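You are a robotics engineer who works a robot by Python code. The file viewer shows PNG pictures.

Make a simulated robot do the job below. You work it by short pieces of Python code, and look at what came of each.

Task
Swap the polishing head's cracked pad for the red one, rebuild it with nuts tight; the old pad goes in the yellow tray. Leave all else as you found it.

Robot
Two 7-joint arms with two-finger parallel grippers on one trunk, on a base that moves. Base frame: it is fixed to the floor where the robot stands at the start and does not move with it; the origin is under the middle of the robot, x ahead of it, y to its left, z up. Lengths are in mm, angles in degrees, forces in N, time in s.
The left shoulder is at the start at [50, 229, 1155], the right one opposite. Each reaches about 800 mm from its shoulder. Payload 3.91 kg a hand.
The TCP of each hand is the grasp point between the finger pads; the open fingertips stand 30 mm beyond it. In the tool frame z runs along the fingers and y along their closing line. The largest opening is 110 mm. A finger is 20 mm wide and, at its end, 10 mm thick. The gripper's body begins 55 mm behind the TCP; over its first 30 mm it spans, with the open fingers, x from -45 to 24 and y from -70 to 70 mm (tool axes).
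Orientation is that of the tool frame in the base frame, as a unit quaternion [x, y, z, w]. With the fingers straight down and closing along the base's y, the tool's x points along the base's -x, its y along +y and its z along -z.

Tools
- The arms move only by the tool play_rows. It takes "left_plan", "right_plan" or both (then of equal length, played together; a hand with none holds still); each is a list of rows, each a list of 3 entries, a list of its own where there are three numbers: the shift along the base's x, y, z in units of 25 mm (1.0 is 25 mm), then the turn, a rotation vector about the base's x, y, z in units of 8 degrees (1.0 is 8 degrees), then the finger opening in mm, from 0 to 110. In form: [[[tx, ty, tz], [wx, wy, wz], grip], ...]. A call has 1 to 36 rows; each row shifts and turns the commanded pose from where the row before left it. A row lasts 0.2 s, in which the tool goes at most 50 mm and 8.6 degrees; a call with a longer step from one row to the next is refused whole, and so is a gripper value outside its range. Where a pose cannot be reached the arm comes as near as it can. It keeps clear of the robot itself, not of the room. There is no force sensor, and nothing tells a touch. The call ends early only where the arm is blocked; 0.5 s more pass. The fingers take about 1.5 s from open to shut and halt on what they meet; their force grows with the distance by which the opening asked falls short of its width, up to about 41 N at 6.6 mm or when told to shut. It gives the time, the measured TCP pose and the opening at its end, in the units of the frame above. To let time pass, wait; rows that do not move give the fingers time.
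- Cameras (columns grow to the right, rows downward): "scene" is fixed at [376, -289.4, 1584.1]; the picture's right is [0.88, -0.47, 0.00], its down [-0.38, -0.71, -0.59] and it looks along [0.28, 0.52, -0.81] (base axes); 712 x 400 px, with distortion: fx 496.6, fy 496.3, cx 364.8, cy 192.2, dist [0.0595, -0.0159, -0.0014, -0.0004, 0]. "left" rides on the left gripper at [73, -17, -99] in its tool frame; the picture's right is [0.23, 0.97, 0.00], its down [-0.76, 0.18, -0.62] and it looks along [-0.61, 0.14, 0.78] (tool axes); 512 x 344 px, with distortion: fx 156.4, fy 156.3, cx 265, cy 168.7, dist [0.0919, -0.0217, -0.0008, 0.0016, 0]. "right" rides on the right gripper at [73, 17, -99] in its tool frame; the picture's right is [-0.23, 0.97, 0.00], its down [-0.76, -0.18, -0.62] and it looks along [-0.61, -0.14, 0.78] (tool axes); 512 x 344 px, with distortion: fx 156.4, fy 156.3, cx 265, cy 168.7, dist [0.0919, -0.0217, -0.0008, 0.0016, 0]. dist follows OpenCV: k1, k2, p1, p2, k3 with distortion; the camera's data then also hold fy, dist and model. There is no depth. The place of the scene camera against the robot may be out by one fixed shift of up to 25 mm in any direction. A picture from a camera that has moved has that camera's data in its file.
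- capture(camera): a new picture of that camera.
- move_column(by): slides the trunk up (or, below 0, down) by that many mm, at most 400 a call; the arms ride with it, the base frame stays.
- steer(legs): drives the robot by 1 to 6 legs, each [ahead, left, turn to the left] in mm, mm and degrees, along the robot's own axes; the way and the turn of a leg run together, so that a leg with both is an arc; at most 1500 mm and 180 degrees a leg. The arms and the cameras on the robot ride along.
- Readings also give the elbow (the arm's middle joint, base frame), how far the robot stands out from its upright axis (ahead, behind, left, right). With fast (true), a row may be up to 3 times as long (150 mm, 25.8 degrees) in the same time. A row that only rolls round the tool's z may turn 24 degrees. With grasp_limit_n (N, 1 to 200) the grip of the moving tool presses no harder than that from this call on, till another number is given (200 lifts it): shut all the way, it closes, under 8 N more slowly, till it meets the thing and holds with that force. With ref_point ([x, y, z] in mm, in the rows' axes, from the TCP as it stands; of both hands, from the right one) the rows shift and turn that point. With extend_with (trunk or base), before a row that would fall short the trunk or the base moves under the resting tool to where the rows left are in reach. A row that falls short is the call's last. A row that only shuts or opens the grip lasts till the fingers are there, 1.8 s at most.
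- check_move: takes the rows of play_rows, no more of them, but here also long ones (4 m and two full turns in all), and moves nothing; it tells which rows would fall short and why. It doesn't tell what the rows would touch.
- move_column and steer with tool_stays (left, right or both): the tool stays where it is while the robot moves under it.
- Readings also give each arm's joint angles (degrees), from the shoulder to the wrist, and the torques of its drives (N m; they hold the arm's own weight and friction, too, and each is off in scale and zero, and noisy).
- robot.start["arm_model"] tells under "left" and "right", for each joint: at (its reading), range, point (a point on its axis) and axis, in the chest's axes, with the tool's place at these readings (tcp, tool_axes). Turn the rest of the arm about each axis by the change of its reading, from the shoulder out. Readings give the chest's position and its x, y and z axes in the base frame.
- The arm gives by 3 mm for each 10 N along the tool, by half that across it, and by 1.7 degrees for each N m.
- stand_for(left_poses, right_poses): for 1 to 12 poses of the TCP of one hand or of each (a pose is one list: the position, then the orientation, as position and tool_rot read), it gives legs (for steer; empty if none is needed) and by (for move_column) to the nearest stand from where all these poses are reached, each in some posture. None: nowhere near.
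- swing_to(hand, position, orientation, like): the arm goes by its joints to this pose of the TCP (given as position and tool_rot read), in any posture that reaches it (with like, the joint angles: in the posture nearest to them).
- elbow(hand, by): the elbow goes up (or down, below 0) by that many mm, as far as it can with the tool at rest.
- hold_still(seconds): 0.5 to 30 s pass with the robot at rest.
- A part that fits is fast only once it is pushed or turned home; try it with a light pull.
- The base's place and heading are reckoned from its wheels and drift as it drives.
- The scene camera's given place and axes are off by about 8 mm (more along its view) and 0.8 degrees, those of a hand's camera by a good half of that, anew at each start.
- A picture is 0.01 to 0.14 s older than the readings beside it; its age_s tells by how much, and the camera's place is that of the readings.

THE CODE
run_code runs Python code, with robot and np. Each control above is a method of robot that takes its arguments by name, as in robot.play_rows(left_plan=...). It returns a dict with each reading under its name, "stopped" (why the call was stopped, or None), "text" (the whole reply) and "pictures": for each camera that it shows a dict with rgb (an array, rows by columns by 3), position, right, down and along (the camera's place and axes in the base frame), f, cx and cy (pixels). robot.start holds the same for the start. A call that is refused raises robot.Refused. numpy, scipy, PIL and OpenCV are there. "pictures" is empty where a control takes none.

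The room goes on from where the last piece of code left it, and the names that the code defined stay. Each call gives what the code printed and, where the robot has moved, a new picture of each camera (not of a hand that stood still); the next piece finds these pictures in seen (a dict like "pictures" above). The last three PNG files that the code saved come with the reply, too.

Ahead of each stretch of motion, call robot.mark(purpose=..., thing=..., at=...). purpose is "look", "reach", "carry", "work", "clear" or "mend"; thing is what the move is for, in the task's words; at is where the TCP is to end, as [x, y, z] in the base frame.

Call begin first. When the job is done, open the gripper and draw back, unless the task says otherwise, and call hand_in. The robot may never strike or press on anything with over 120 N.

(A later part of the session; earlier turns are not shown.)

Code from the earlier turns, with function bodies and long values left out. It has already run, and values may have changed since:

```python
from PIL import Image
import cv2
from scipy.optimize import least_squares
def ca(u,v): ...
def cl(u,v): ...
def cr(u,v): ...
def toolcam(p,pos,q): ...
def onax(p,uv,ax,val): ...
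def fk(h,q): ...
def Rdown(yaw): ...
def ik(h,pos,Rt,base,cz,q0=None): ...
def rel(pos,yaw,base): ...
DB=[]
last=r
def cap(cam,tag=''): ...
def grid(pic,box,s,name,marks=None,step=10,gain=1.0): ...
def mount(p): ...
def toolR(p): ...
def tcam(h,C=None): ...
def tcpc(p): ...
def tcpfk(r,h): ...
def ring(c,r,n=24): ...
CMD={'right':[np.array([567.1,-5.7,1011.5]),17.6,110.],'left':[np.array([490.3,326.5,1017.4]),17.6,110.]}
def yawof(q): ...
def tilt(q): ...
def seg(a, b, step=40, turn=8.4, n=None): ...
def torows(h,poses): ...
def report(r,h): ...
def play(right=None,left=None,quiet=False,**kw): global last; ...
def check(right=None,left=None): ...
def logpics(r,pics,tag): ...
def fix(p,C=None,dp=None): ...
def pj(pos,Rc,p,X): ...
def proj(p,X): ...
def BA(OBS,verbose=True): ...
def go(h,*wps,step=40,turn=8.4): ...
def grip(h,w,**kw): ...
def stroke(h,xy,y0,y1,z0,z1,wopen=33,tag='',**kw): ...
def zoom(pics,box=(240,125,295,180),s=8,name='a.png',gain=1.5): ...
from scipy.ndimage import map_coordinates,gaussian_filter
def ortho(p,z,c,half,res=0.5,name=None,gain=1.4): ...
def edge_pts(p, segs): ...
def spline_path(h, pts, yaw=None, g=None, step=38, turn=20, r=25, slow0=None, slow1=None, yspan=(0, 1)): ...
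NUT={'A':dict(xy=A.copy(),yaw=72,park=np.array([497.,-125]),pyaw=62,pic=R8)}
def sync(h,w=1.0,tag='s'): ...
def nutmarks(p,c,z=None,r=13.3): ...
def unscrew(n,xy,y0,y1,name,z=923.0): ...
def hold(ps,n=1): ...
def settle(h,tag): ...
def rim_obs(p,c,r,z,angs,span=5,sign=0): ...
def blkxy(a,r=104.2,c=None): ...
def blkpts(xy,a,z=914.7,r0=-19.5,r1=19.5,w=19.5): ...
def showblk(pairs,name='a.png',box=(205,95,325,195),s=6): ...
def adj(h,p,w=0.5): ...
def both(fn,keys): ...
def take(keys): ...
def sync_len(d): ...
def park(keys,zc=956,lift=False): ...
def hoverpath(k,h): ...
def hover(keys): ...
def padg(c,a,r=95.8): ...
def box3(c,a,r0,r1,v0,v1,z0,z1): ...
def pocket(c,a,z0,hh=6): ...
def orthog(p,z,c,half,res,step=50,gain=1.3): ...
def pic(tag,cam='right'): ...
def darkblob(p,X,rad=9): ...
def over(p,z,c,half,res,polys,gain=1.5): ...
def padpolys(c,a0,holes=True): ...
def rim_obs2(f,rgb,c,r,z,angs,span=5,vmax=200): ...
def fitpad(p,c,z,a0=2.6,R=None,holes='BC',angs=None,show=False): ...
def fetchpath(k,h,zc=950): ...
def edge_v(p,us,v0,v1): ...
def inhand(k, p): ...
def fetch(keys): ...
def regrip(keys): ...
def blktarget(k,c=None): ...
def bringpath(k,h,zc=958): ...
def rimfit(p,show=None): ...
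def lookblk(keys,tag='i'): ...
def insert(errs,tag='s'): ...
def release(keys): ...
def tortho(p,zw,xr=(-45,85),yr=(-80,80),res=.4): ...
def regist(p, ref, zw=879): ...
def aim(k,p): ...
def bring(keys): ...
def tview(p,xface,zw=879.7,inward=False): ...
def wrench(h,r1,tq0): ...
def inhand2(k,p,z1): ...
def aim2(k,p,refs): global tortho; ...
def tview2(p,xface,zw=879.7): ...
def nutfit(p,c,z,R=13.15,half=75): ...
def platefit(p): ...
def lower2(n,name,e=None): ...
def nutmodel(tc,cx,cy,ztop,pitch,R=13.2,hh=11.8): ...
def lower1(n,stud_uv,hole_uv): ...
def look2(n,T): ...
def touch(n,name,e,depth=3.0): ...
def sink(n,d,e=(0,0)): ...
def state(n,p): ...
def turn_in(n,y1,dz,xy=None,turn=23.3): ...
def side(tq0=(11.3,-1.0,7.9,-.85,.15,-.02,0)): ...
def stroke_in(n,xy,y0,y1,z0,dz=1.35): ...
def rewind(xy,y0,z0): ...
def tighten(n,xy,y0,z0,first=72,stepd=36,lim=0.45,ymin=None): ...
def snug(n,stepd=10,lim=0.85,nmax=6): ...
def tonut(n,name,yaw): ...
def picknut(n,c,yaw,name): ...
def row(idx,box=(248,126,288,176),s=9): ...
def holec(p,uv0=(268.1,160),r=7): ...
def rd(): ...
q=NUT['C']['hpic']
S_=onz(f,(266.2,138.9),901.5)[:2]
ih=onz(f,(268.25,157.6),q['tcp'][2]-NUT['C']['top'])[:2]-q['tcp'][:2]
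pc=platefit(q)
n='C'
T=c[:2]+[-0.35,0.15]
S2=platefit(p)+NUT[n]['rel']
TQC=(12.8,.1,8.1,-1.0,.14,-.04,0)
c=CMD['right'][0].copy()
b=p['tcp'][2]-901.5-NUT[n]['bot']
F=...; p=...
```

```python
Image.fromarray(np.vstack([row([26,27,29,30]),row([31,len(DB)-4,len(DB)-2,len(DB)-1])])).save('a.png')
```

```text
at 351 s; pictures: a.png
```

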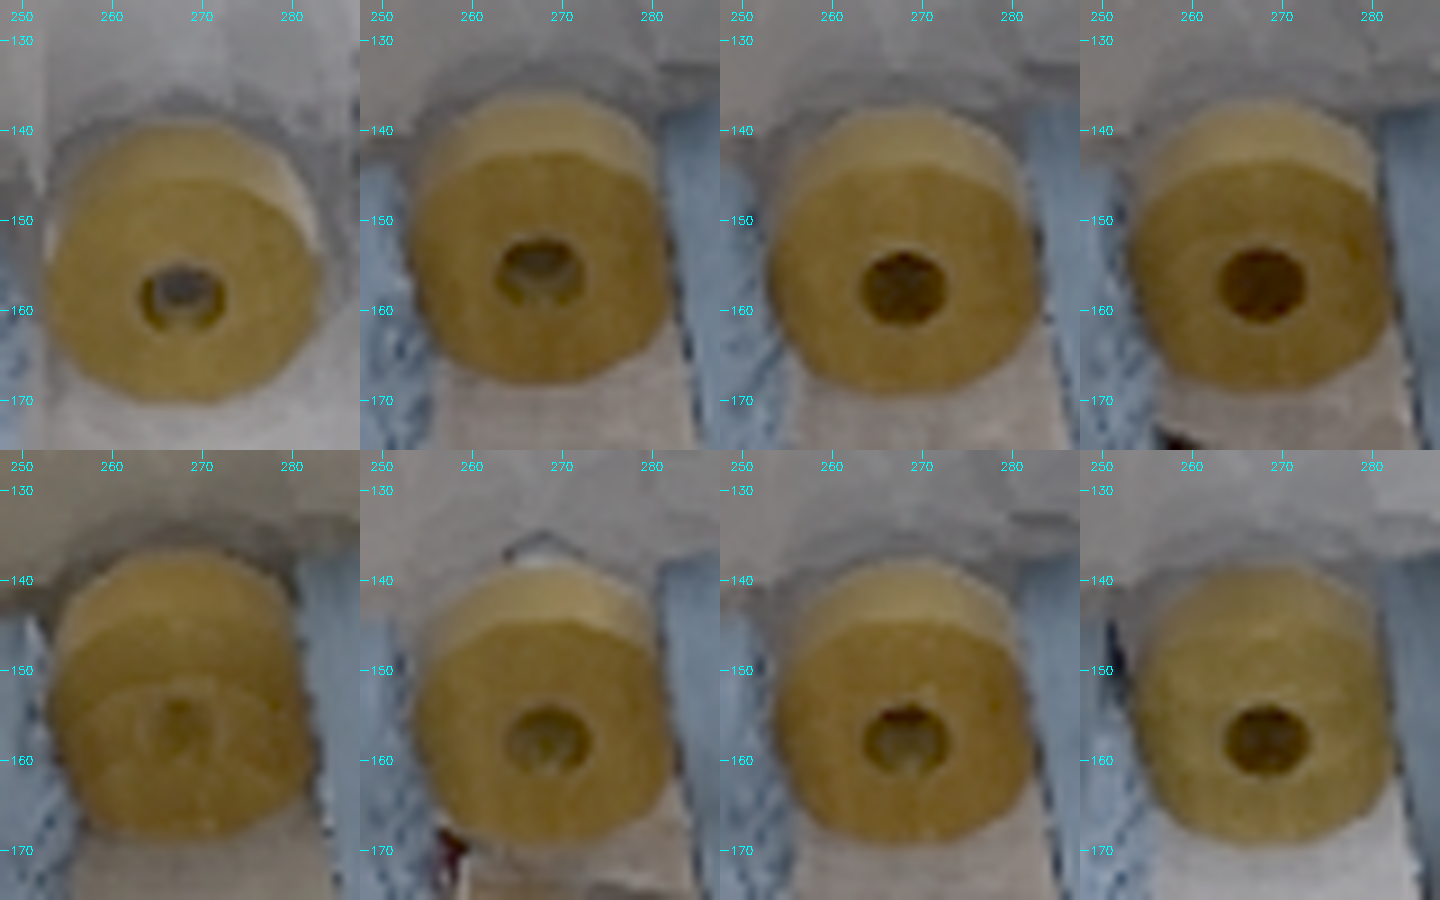

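```python
xy=np.array([667.3,36.1])
p=stroke_in('C',xy,60,-264,924.0)
F=side(TQC)
xy=xy+np.clip(F[:2]*.08,-.6,.6)
p=stroke_in('C',xy,60,-264,923.2)
F=side(TQC)
Image.fromarray(row([26,len(DB)-3,len(DB)-2,len(DB)-1])).save('a.png')
```

```text
t=358.5 right cmd [667.3   36.1  922.65] yaw -264.0 | read-cmd [ 2.5   0.3  -0.75] fk-cmd [ 1.04  1.52 -0.8 ] dyaw -0.1 tilt [-0.09  0.08] w 24.9 j7 159.0 tq [13.37, 0.3, 6.83, -1.46, 0.36, 0.62, 0.0] 
C pose [669.26  36.98 921.72] w 24.9 j7 torque 0.0
force on tool [-1.98  1.08  0.12] moments [ 0.78 -0.33 -0.  ]
t=365.8 right cmd [667.14  36.19 921.85] yaw -264.0 | read-cmd [ 1.76 -0.19 -0.75] fk-cmd [ 1.04 -0.17 -0.09] dyaw 1.1 tilt [0.14 0.33] w 25.0 j7 157.8 tq [11.77, 2.49, 4.89, -1.46, 0.41, 0.65, 0.68] 
C pose [668.41  36.28 921.76] w 25.0 j7 torque 0.68
force on tool [1.63 7.8  3.77] moments [-0.17  0.78 -0.68]
at 366 s; pictures: scene, right, a.png
```

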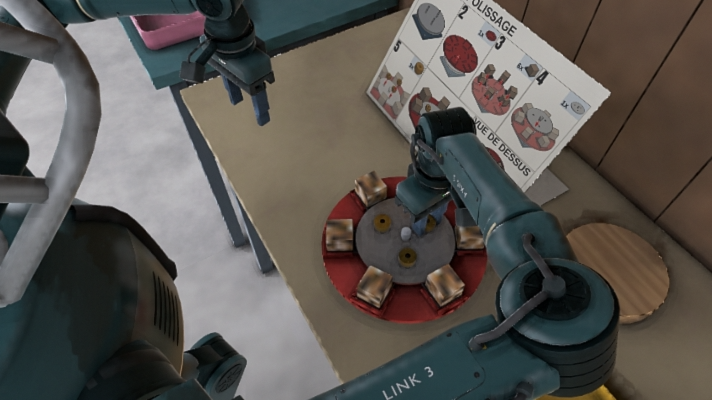

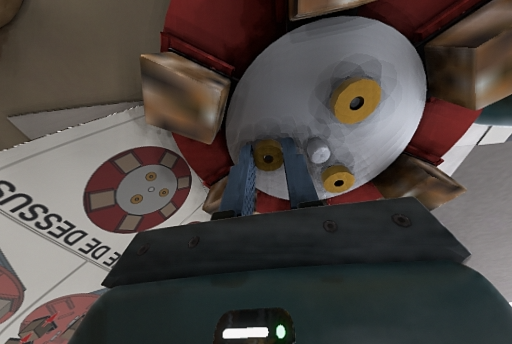

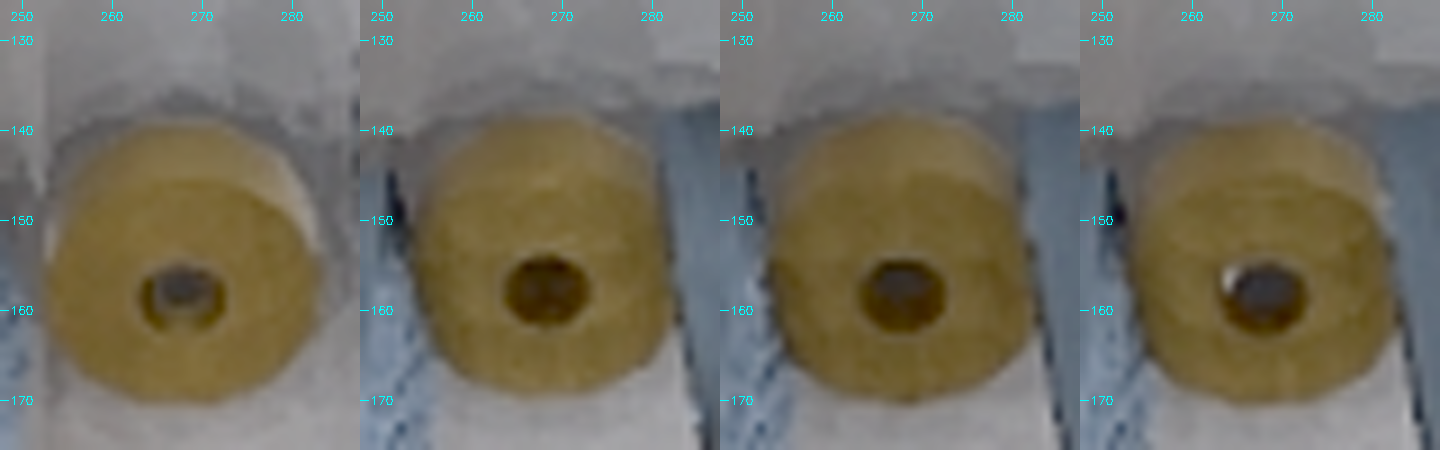

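```python
c=CMD['right'];play(right=[(c[0]+[0.1,0.5,0.1],c[1]-6.5,0)],quiet=True);rd();print(last['right_joint angles'][6]);side(TQC)
```

```text
yaw -270.5 torque 0.78 w 25.0 dyaw 1.1
164.4
force on tool [-4.39 -2.74  5.15] moments [ 1.12 -1.02 -0.78]
at 366 s; pictures: scene, right
```

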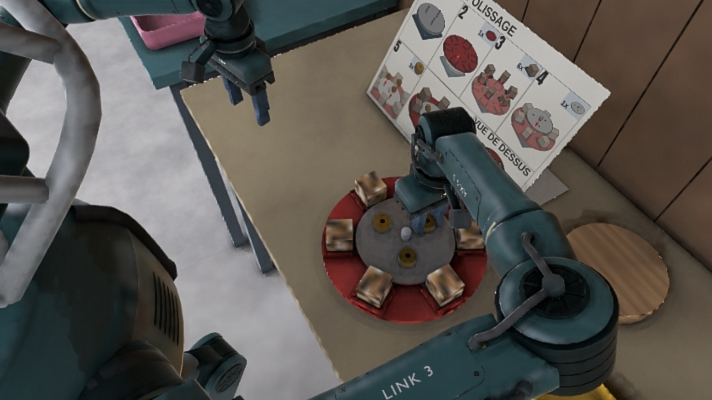

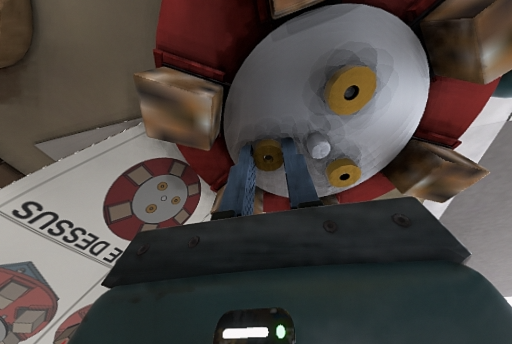

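```python
xy=np.array([667.1,36.5])
ps=rewind(xy,-231,922.6);ps+=[(ps[-1][0],-241,0)]
play(right=ps,quiet=True);rd()
for i in range(4):
    if last['right_gripper_width']>25.6: break
    c=CMD['right'];play(right=[(c[0]-[0,0,.03],c[1]-7,0)],quiet=True);rd()
p=cap('right','nqC');side(TQC);print(p['tcp'])
Image.fromarray(row([26,len(DB)-2,len(DB)-1])).save('a.png')
```

```text
yaw -241 torque 0.45 w 26.6 dyaw 0.9
force on tool [1.59 2.69 2.07] moments [ 0.05  0.12 -0.45]
[668.78  36.05 920.95]
at 369 s; pictures: scene, right, a.png
```

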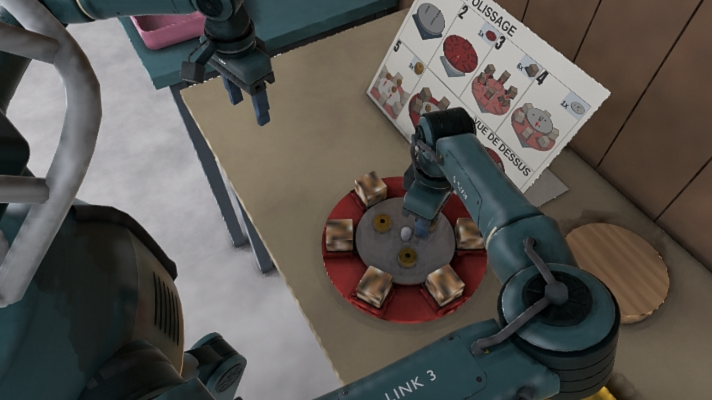

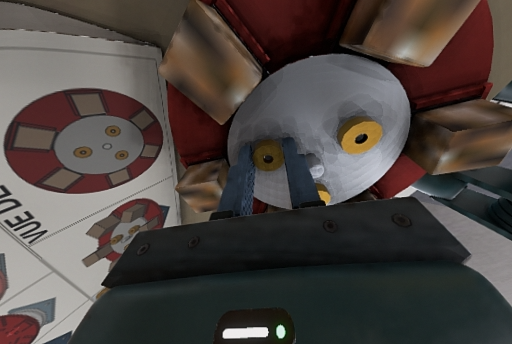

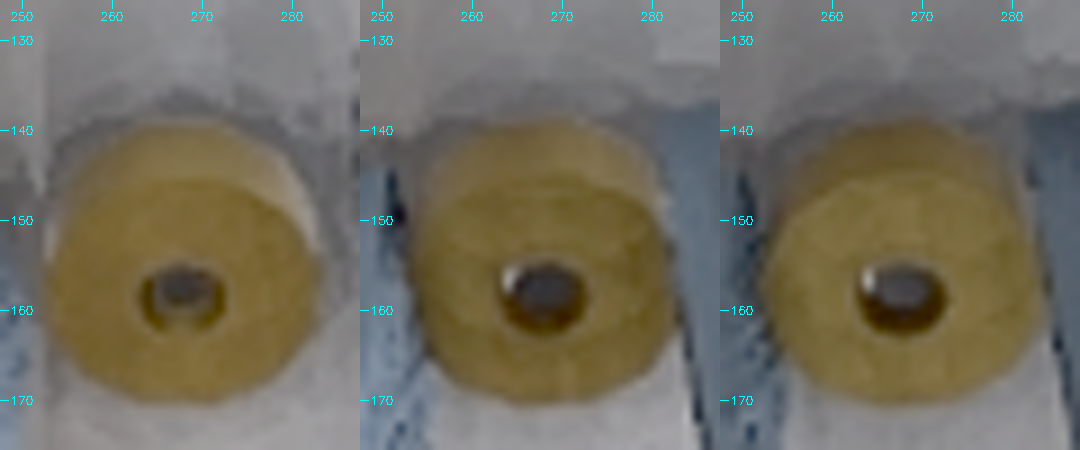

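```python
def phase(p,c,top=903.8,N=10,show=False):
    f=fix(p);c=nutfit(p,np.array(c),top,half=40);im=p['rgb'].astype(float)
    an=np.radians(np.arange(0,360,3.));rs=np.arange(10.5,15.6,.1);R=[];Wt=[]
    for a in an:
        uv=proj(f,np.c_[c[0]+rs*np.cos(a),c[1]+rs*np.sin(a),np.full(len(rs),top)])
        pr=np.stack([map_coordinates(im[...,k],[uv[:,1],uv[:,0]],order=3) for k in range(3)],1)
        g=np.linalg.norm(np.gradient(pr,axis=0),axis=1);w=g**3;R.append((w*rs).sum()/w.sum());Wt.append(min(g.max(),2.5))
    R=np.array(R);Wt=np.array(Wt)
    A=np.c_[np.ones_like(an),np.cos(an),np.sin(an),np.cos(2*an),np.sin(2*an),np.cos(3*an),np.sin(3*an),np.cos(4*an),np.sin(4*an),np.cos(N*an),np.sin(N*an)]
    x=least_squares(lambda x:(A@x-R)*Wt,np.r_[13,np.zeros(10)],loss='cauchy',f_scale=.4).x
    v=np.degrees(np.arctan2(x[-1],x[-2]))/N      # a corner's bearing
    return round((v+18-90)%36,1),round(np.hypot(x[-1],x[-2]),2),np.round(c,1)
print('gripping yaw (mod 36) of the flats, amplitude')
for nme,c,idx in (('A',(607.4,-2.8),[7,8,122,123,124,128,129,131,134,135,136,145,146,147,148,149,150,151,152]),('B',(604.5,69.6),[18,138,139,140,141,145,146,147,148]),('C',(668.8,36.6),[25,26,len(DB)-3,len(DB)-2,len(DB)-1])):
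    for i in idx:
        if i>=len(DB): continue
        try: print(nme,i,DB[i]['tag'],'yaw',DB[i].get('yaw'),None if DB[i].get('yaw') is None else DB[i]['yaw']%36,'w',DB[i]['w'],phase(DB[i],c))
        except Exception as e: print(nme,i,'fail',e)
```

```text
gripping yaw (mod 36) of the flats, amplitude
A 7 a2 yaw None None w 38.1 (np.float64(31.9), np.float64(0.04), array([608.1,  -2.8]))
A 8 a3 yaw -254.0 34.0 w 35.8 (np.float64(13.6), np.float64(0.11), array([607.4,  -3.3]))
A 122 nwA yaw -252.0 0.0 w 25.2 (np.float64(9.4), np.float64(0.07), array([607. ,  -1.9]))
A 123 nzA yaw 0.0 0.0 w 25.2 (np.float64(32.7), np.float64(0.09), array([607.7,  -3. ]))
A 124 nqA yaw -30.0 6.0 w 25.9 (np.float64(14.3), np.float64(0.07), array([607.4,  -3.1]))
A 128 nhB yaw 73 1 w 25.1 (np.float64(32.2), np.float64(0.02), array([608.1,  -2.2]))
A 129 nlB yaw 73 1 w 25.1 (np.float64(32.7), np.float64(0.16), array([608.2,  -1.9]))
A 131 nlB yaw 73.0 1.0 w 25.1 (np.float64(0.2), np.float64(0.18), array([608. ,  -1.9]))
A 134 nuB yaw 73.0 1.0 w 25.1 (np.float64(9.1), np.float64(0.12), array([607.2,  -1.9]))
A 135 nuB yaw 73.0 1.0 w 25.1 (np.float64(33.9), np.float64(0.12), array([608.6,  -2.2]))
A 136 nwB yaw -251.0 1.0 w 25.1 (np.float64(8.7), np.float64(0.23), array([606.8,  -1.7]))
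A 145 nhC yaw 60 24 w 25.3 (np.float64(19.4), np.float64(0.03), array([607.3,  -1.4]))
A 146 nlC yaw 60 24 w 25.3 (np.float64(29.1), np.float64(0.06), array([607.6,  -1.2]))
A 147 nuC yaw 60.0 24.0 w 25.3 (np.float64(28.7), np.float64(0.08), array([607.6,  -1. ]))
A 148 nuC yaw 60.0 24.0 w 25.3 (np.float64(33.8), np.float64(0.11), array([607.6,  -1.8]))
A 149 nwC yaw -264.0 24.0 w 25.3 (np.float64(9.4), np.float64(0.06), array([607.7,  -2. ]))
A 150 nwC yaw -264.0 24.0 w 24.9 (np.float64(6.3), np.float64(0.02), array([608.1,  -2.2]))
A 151 nwC yaw -264.0 24.0 w 25.0 (np.float64(14.6), np.float64(0.07), array([606.8,  -1.9]))
A 152 nqC yaw -241 11 w 26.6 (np.float64(5.6), np.float64(0.01), array([607.9,  -2.6]))
B 18 Bg yaw -257.0 31.0 w 35.9 (np.float64(34.4), np.float64(0.08), array([604.9,  69.4]))
B 138 nwB yaw -251.0 1.0 w 26.4 (np.float64(8.9), np.float64(0.09), array([604.5,  70.3]))
B 139 nzB yaw -17.0 19.0 w 27.0 (np.float64(21.3), np.float64(0.12), array([605.3,  69.7]))
B 140 nqB yaw -45.0 27.0 w 25.4 (np.float64(21.0), np.float64(0.01), array([604.3,  69.5]))
B 141 nqB yaw -51.0 21.0 w 26.3 (np.float64(25.5), np.float64(0.12), array([604.5,  69.1]))
B 145 nhC yaw 60 24 w 25.3 (np.float64(25.7), np.float64(0.18), array([603.9,  71. ]))
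B 146 nlC yaw 60 24 w 25.3 (np.float64(4.7), np.float64(0.06), array([604.5,  71.4]))
B 147 nuC yaw 60.0 24.0 w 25.3 (np.float64(29.5), np.float64(0.02), array([604.5,  71.7]))
B 148 nuC yaw 60.0 24.0 w 25.3 (np.float64(14.8), np.float64(0.08), array([604.4,  70.7]))
C 25 c1 yaw -268 20 w 36.0 (np.float64(26.8), np.float64(0.14), array([668.9,  36.1]))
C 26 Cg yaw -270.0 18.0 w 36.0 (np.float64(25.7), np.float64(0.13), array([669.1,  36.5]))
C 150 nwC yaw -264.0 24.0 w 24.9 (np.float64(18.0), np.float64(0.06), array([669.5,  37.1]))
C 151 nwC yaw -264.0 24.0 w 25.0 (np.float64(4.6), np.float64(0.08), array([668.4,  36.8]))
C 152 nqC yaw -241 11 w 26.6 (np.float64(21.7), np.float64(0.13), array([668.8,  36.1]))
at 369 s; pictures: none, as the robot has not moved
```

```python
for N in (6,8,9,10,12,14,16):
    out=[]
    for c,idx in (((607.4,-2.8),[129,131,134,135,136,146,147,148,149,150,151,152]),):
        for i in idx:
            ph,a,_=phase(DB[i],c,N=N);out.append(((ph+72)%36,a))
    print(N,'amp',np.round([o[1] for o in out],2),np.mean([o[1] for o in out]).round(3))
ims=[ortho(DB[i],903.8,np.array(c),18,.09,gain=1.7) for i,c in ((136,(606.8,-1.7)),(151,(606.8,-1.9)),(152,(607.9,-2.6)),(152,(668.8,36.1)))]
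Image.fromarray(np.hstack(ims)).save('a.png')
```

```text
6 amp [0.18 0.15 0.19 0.08 0.25 0.18 0.07 0.12 0.07 0.04 0.07 0.1 ] 0.125
8 amp [0.29 0.12 0.29 0.3  0.41 0.41 0.34 0.34 0.06 0.1  0.06 0.1 ] 0.235
9 amp [0.21 0.19 0.19 0.04 0.29 0.15 0.08 0.21 0.13 0.06 0.11 0.08] 0.145
10 amp [0.16 0.18 0.12 0.12 0.23 0.06 0.08 0.11 0.06 0.02 0.07 0.01] 0.102
12 amp [0.16 0.1  0.19 0.15 0.19 0.04 0.06 0.14 0.12 0.13 0.13 0.17] 0.132
14 amp [0.1  0.07 0.09 0.03 0.07 0.11 0.13 0.16 0.11 0.09 0.11 0.07] 0.095
16 amp [0.12 0.03 0.12 0.02 0.1  0.1  0.05 0.12 0.06 0.07 0.04 0.02] 0.071
at 369 s; pictures: a.png
```

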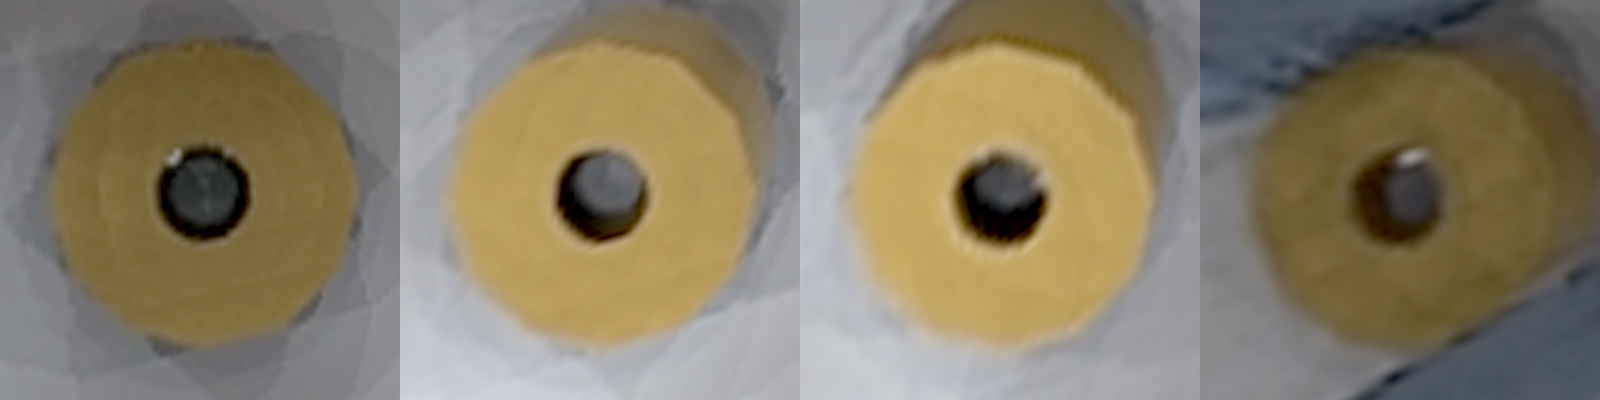

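```python
xy=np.array([667.2,36.6])
ps=rewind(xy,-222.5,922.8);ps+=[(ps[-1][0],-230,0)]
play(right=ps,quiet=True);rd()
for i in range(5):
    if last['right_gripper_width']>25.55: break
    c=CMD['right'];play(right=[(c[0]-[0,0,.03],c[1]-7,0)],quiet=True);rd()
p=cap('right','nqC');side(TQC);print(p['tcp'])
Image.fromarray(row([26,len(DB)-2,len(DB)-1])).save('a.png')
```

```text
yaw -230 torque 0.75 w 25.4 dyaw 1.3
yaw -237 torque 0.87 w 25.4 dyaw 1.5
yaw -244 torque 0.91 w 25.4 dyaw 1.7
yaw -251 torque 0.86 w 25.1 dyaw 1.4
yaw -258 torque 0.63 w 26.2 dyaw 1.0
force on tool [-2.58 -2.03  2.24] moments [ 0.69 -0.36 -0.63]
[668.63  36.51 921.2 ]
at 373 s; pictures: scene, right, a.png
```

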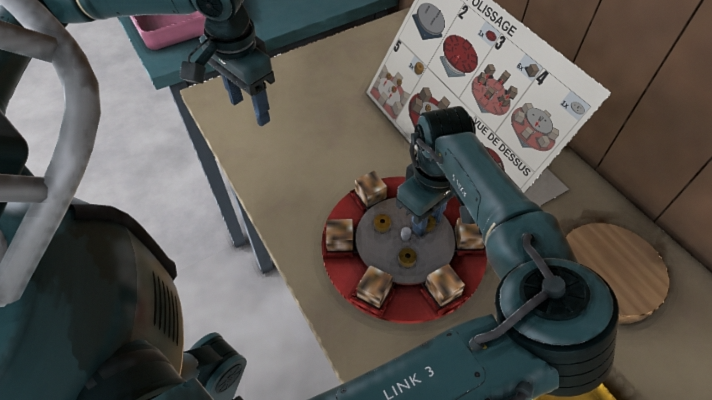

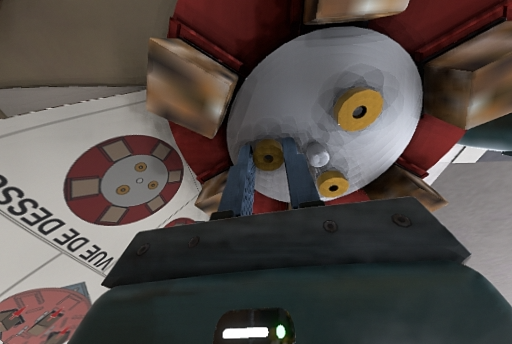

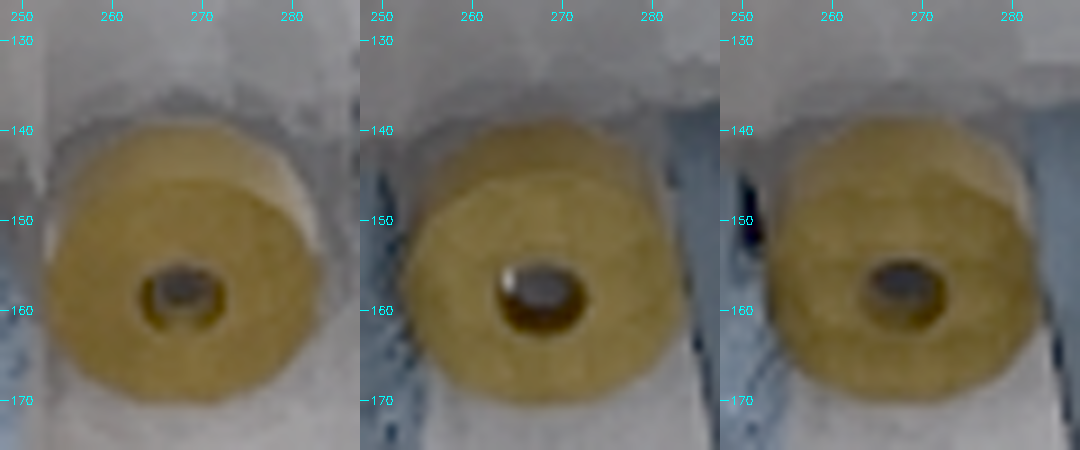

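```python
c=CMD['right'];end=[500,-170,990]
robot.mark(purpose='clear',thing='nut',at=end)
play(right=[(c[0].copy(),c[1]+1.0,38)],quiet=True)
ps=spline_path('right',[[*CMD['right'][0][:2],985],end],yaw=-200,g=60,turn=8.2,slow0=7,slow1=8,step=36,yspan=(40,-5),r=25)
t=check(right=ps);print(t);assert 'every row' in t
play(right=ps)
pf=cap('right','end');sc=robot.capture(camera='scene')['pictures']['scene']
im=Image.fromarray(sc['rgb']).crop((300,150,520,340)).resize((1100,950),Image.BICUBIC);im.save('a.png')
```

```text
every row is in reach
every row is in reach
t=376.4 right cmd [ 500. -170.  990.] yaw -200.0 | read-cmd [ 0.1 -1.3 -0.5] fk-cmd [ 0.39 -1.29 -0.07] dyaw 0.2 tilt [0.04 0.23] w 60.2 j7 103.3 tq [6.28, -3.42, 5.65, -1.49, 0.11, 0.01, 0.0]
at 376 s; pictures: scene, right, a.png
```

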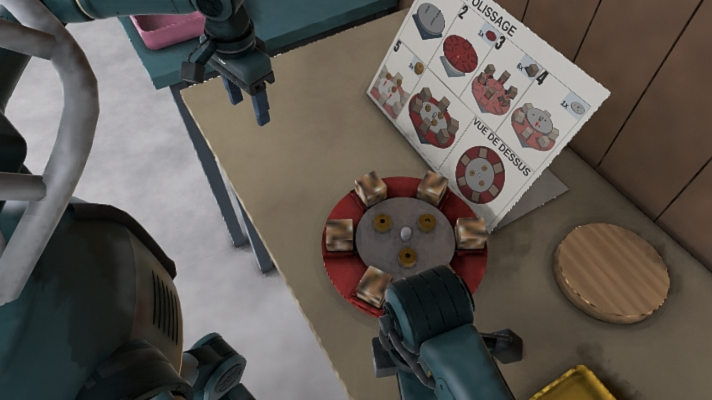

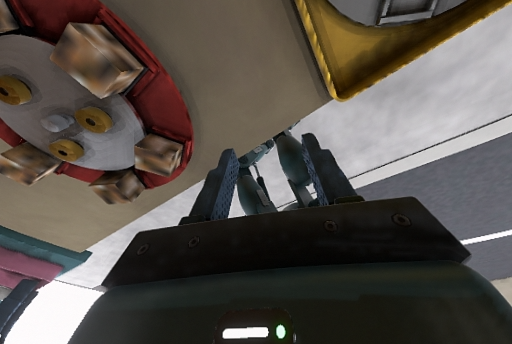

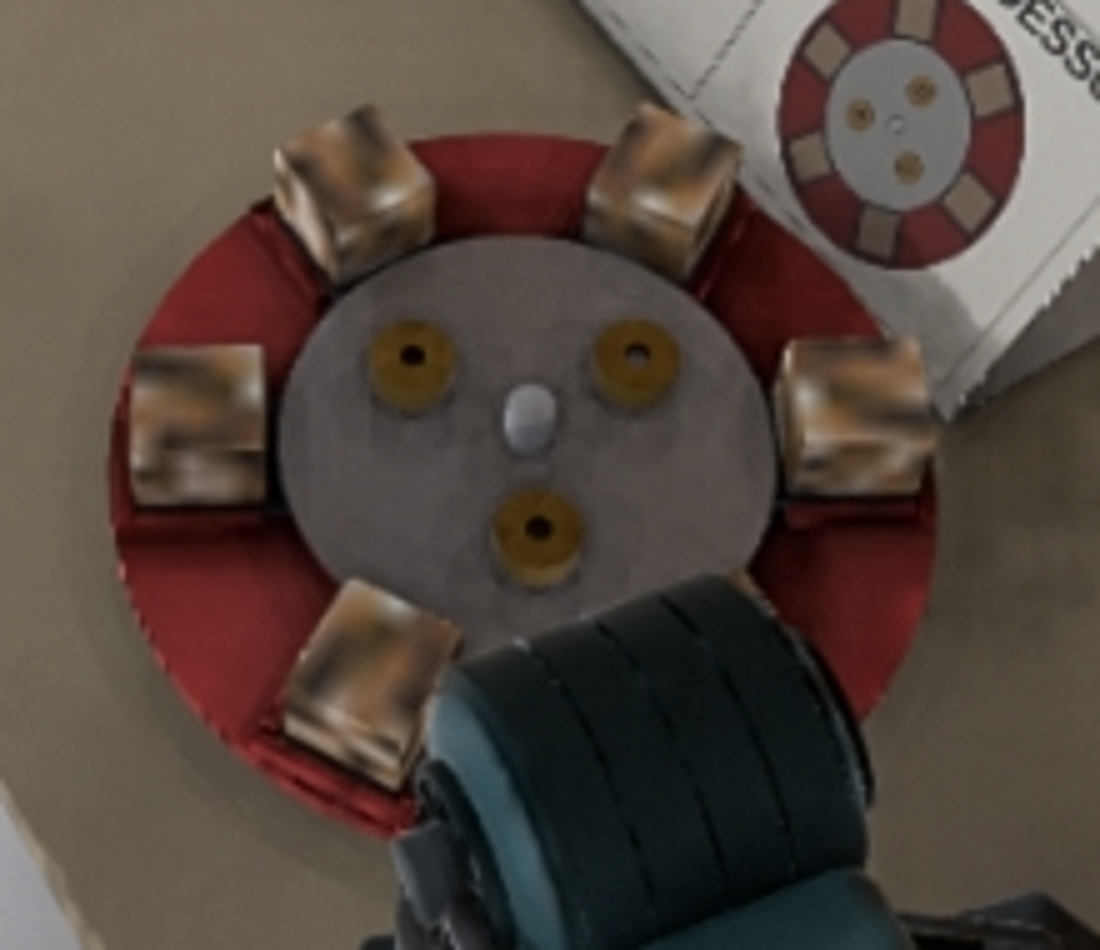

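```python
S0=[q for q in DB if q['cam']=='scene'];print([q['tag'] for q in S0])
s0=[q for q in S0 if q['tag']=='drv'];s0=s0[-1] if s0 else S0[-1]
a=np.hstack([s0['rgb'],sc['rgb']])
cr=lambda r:np.array(Image.fromarray(r).crop((345,190,465,280)).resize((712,534),Image.BICUBIC))
Image.fromarray(np.vstack([a,np.hstack([cr(s0['rgb']),cr(sc['rgb'])])])).save('a.png')
Image.fromarray(np.vstack([row([8,18,26]),row([124,138,153])])).save('b.png')
def hole(r,uv):
    im=r.astype(float);ys,xs=np.mgrid[0:400,0:712];m=(xs-uv[0])**2+(ys-uv[1])**2<13**2
    w=np.clip((im[...,0]-im[...,2]-25)/25,0,1)*m;return np.array([(w*xs).sum(),(w*ys).sum()])/w.sum()
for uv in ((382,222),(427,222),(407,257)): print(hole(s0['rgb'],uv),hole(sc['rgb'],uv))
```

```text
['start', 'drv']
[379.88 225.99] [381.88 221.99]
[429.58 228.88] [426.82 221.62]
[406.91 256.44] [407.18 256.66]
at 376 s; pictures: a.png, b.png
```

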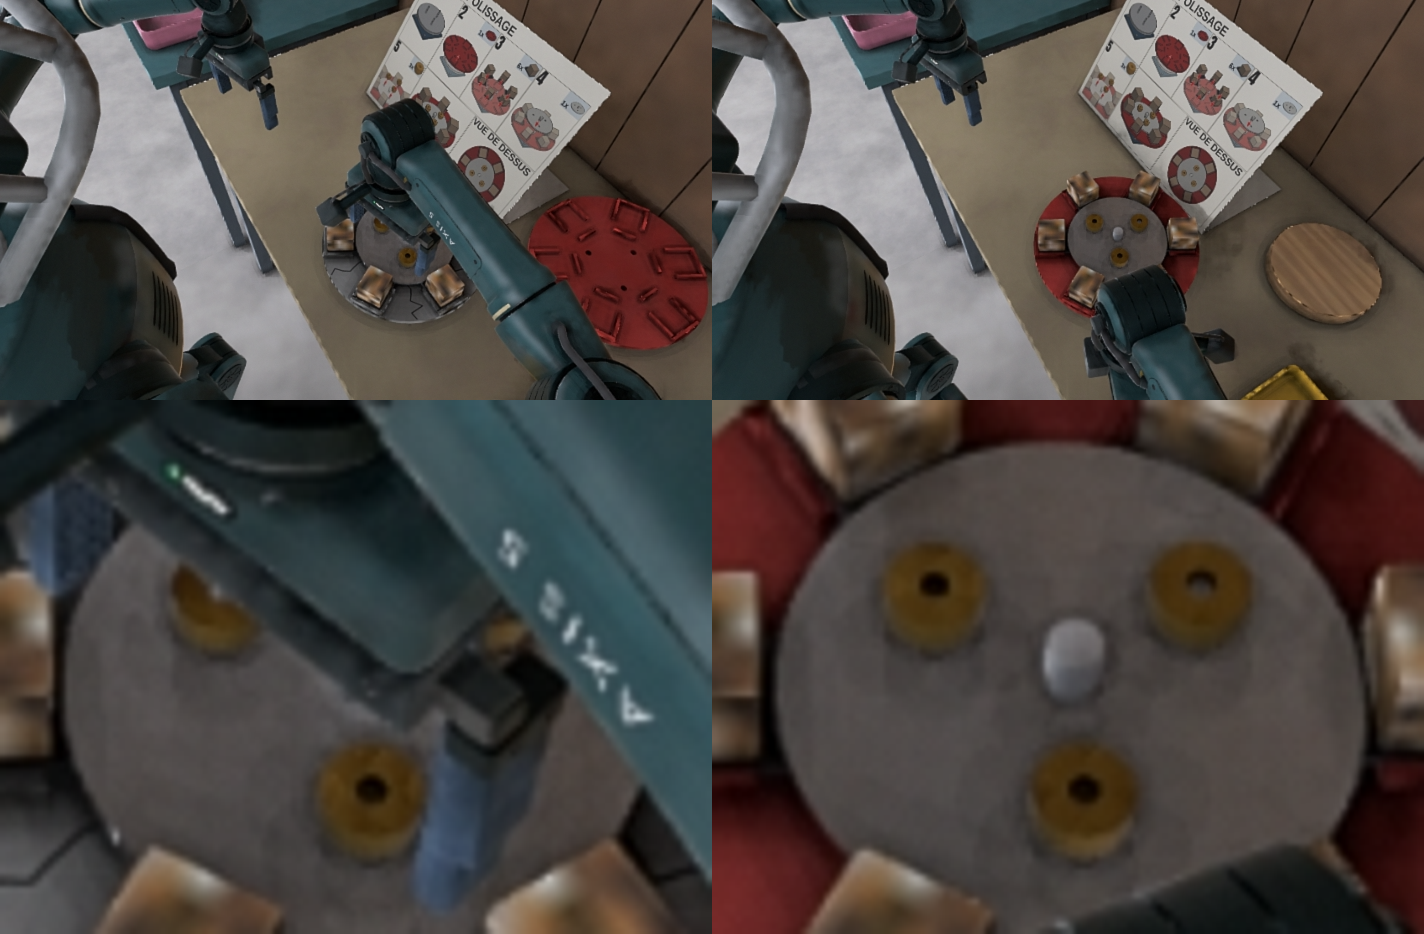

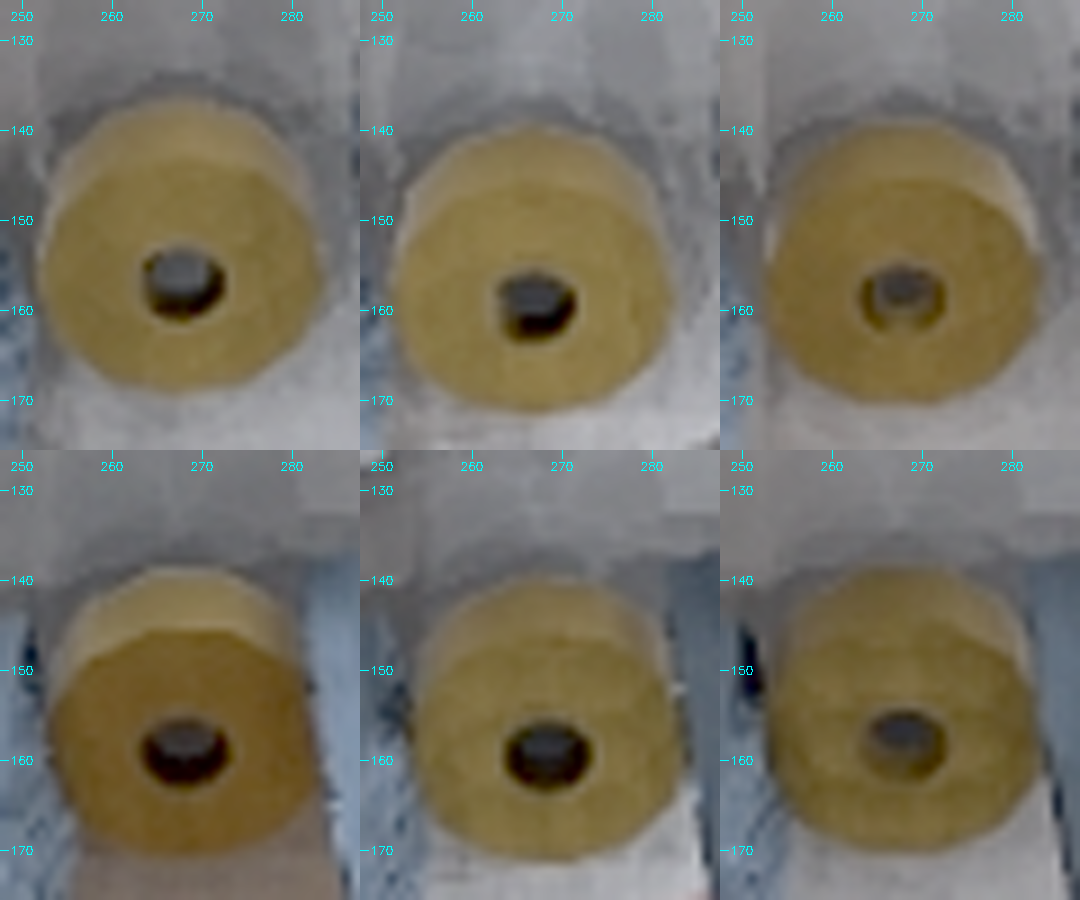

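```python
s1=S0[0]['rgb'].astype(float)
now=np.mean([robot.capture(camera='scene')['pictures']['scene']['rgb'].astype(float) for _ in range(4)],0)
def reg(a,b,uv,r):
    ys,xs=np.mgrid[-r:r+1,-r:r+1];m=xs**2+ys**2<=r*r;X=xs[m]+uv[0];Y=ys[m]+uv[1]
    sa=lambda im,dx,dy:np.stack([map_coordinates(cv2.GaussianBlur(im[...,k],(0,0),.8),[Y+dy,X+dx],order=3) for k in range(3)],1)
    A=sa(a,0,0)
    def f(x):
        B=sa(b,x[0],x[1]);return (B*x[2:5]-A).ravel()
    s=least_squares(f,[0,0,1,1,1],loss='soft_l1',f_scale=3,diff_step=None,x_scale=[1,1,.1,.1,.1]);return np.round(s.x[:2],2),np.round(np.abs(s.fun).mean(),1)
for nme,uv,r in (('B',(382,222),12),('C',(427,222),12),('A',(407,257),12),('knob',(405,233),9),('card',(482,172),20),('table corner',(186,92),10),('tray',(580,372),10)):
    print(nme,reg(s1,now,uv,r), reg(s0['rgb'].astype(float),now,uv,r))
cr=lambda r:np.array(Image.fromarray(r.astype(np.uint8)).crop((315,165,495,325)).resize((720,640),Image.BICUBIC))
Image.fromarray(np.hstack([cr(s1),cr(now)])).save('a.png')
```

```text
B (array([-0.17, -0.27]), np.float64(3.6)) (array([-0.41, -0.5 ]), np.float64(12.6))
C (array([-0.02,  0.22]), np.float64(3.9)) (array([ 5.32, -2.23]), np.float64(15.1))
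A (array([ 0.01, -0.04]), np.float64(3.0)) (array([ 0.2 , -0.14]), np.float64(4.7))
knob (array([-0.11, -0.54]), np.float64(4.6)) (array([-7.87,  4.79]), np.float64(12.6))
card (array([-0.06, -0.01]), np.float64(1.2)) (array([0.01, 0.02]), np.float64(4.2))
table corner (array([6.38, 4.31]), np.float64(13.1)) (array([0.01, 0.  ]), np.float64(0.5))
tray (array([-0.56,  0.36]), np.float64(5.7)) (array([2.06, 6.21]), np.float64(10.0))
at 376 s; pictures: a.png
```

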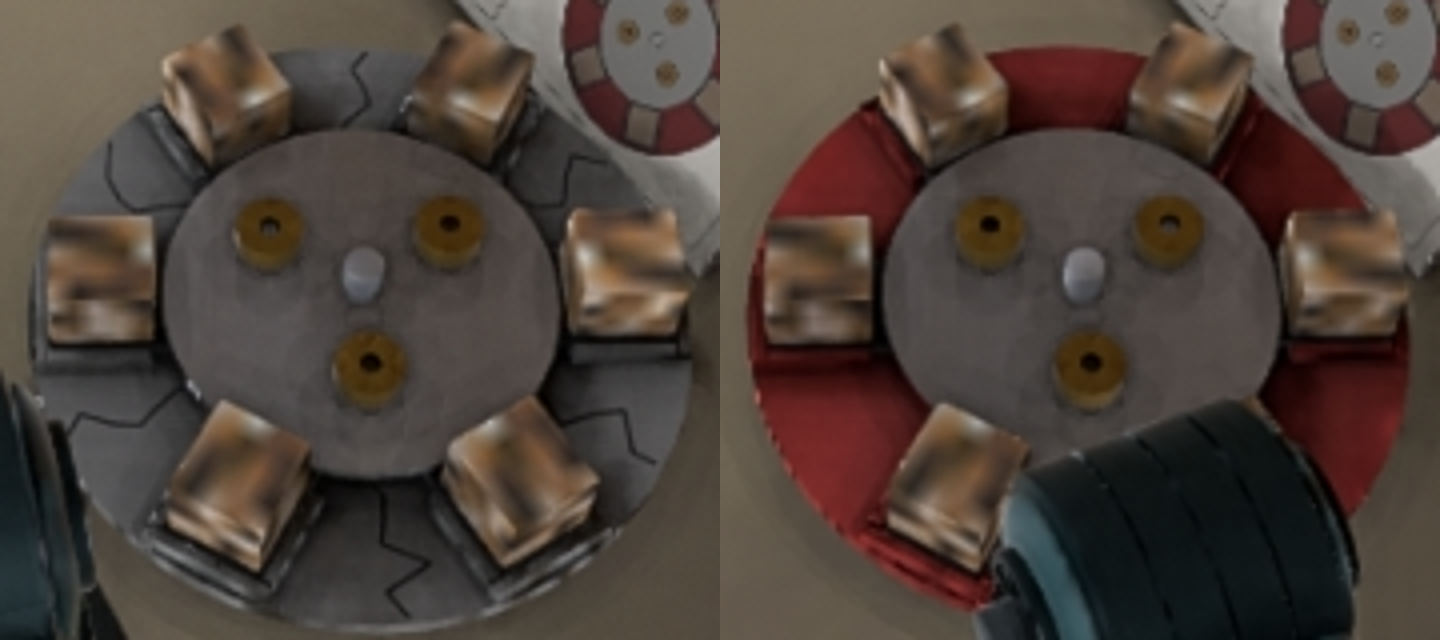

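Request:
hand_in()

```text
Handed in.
```

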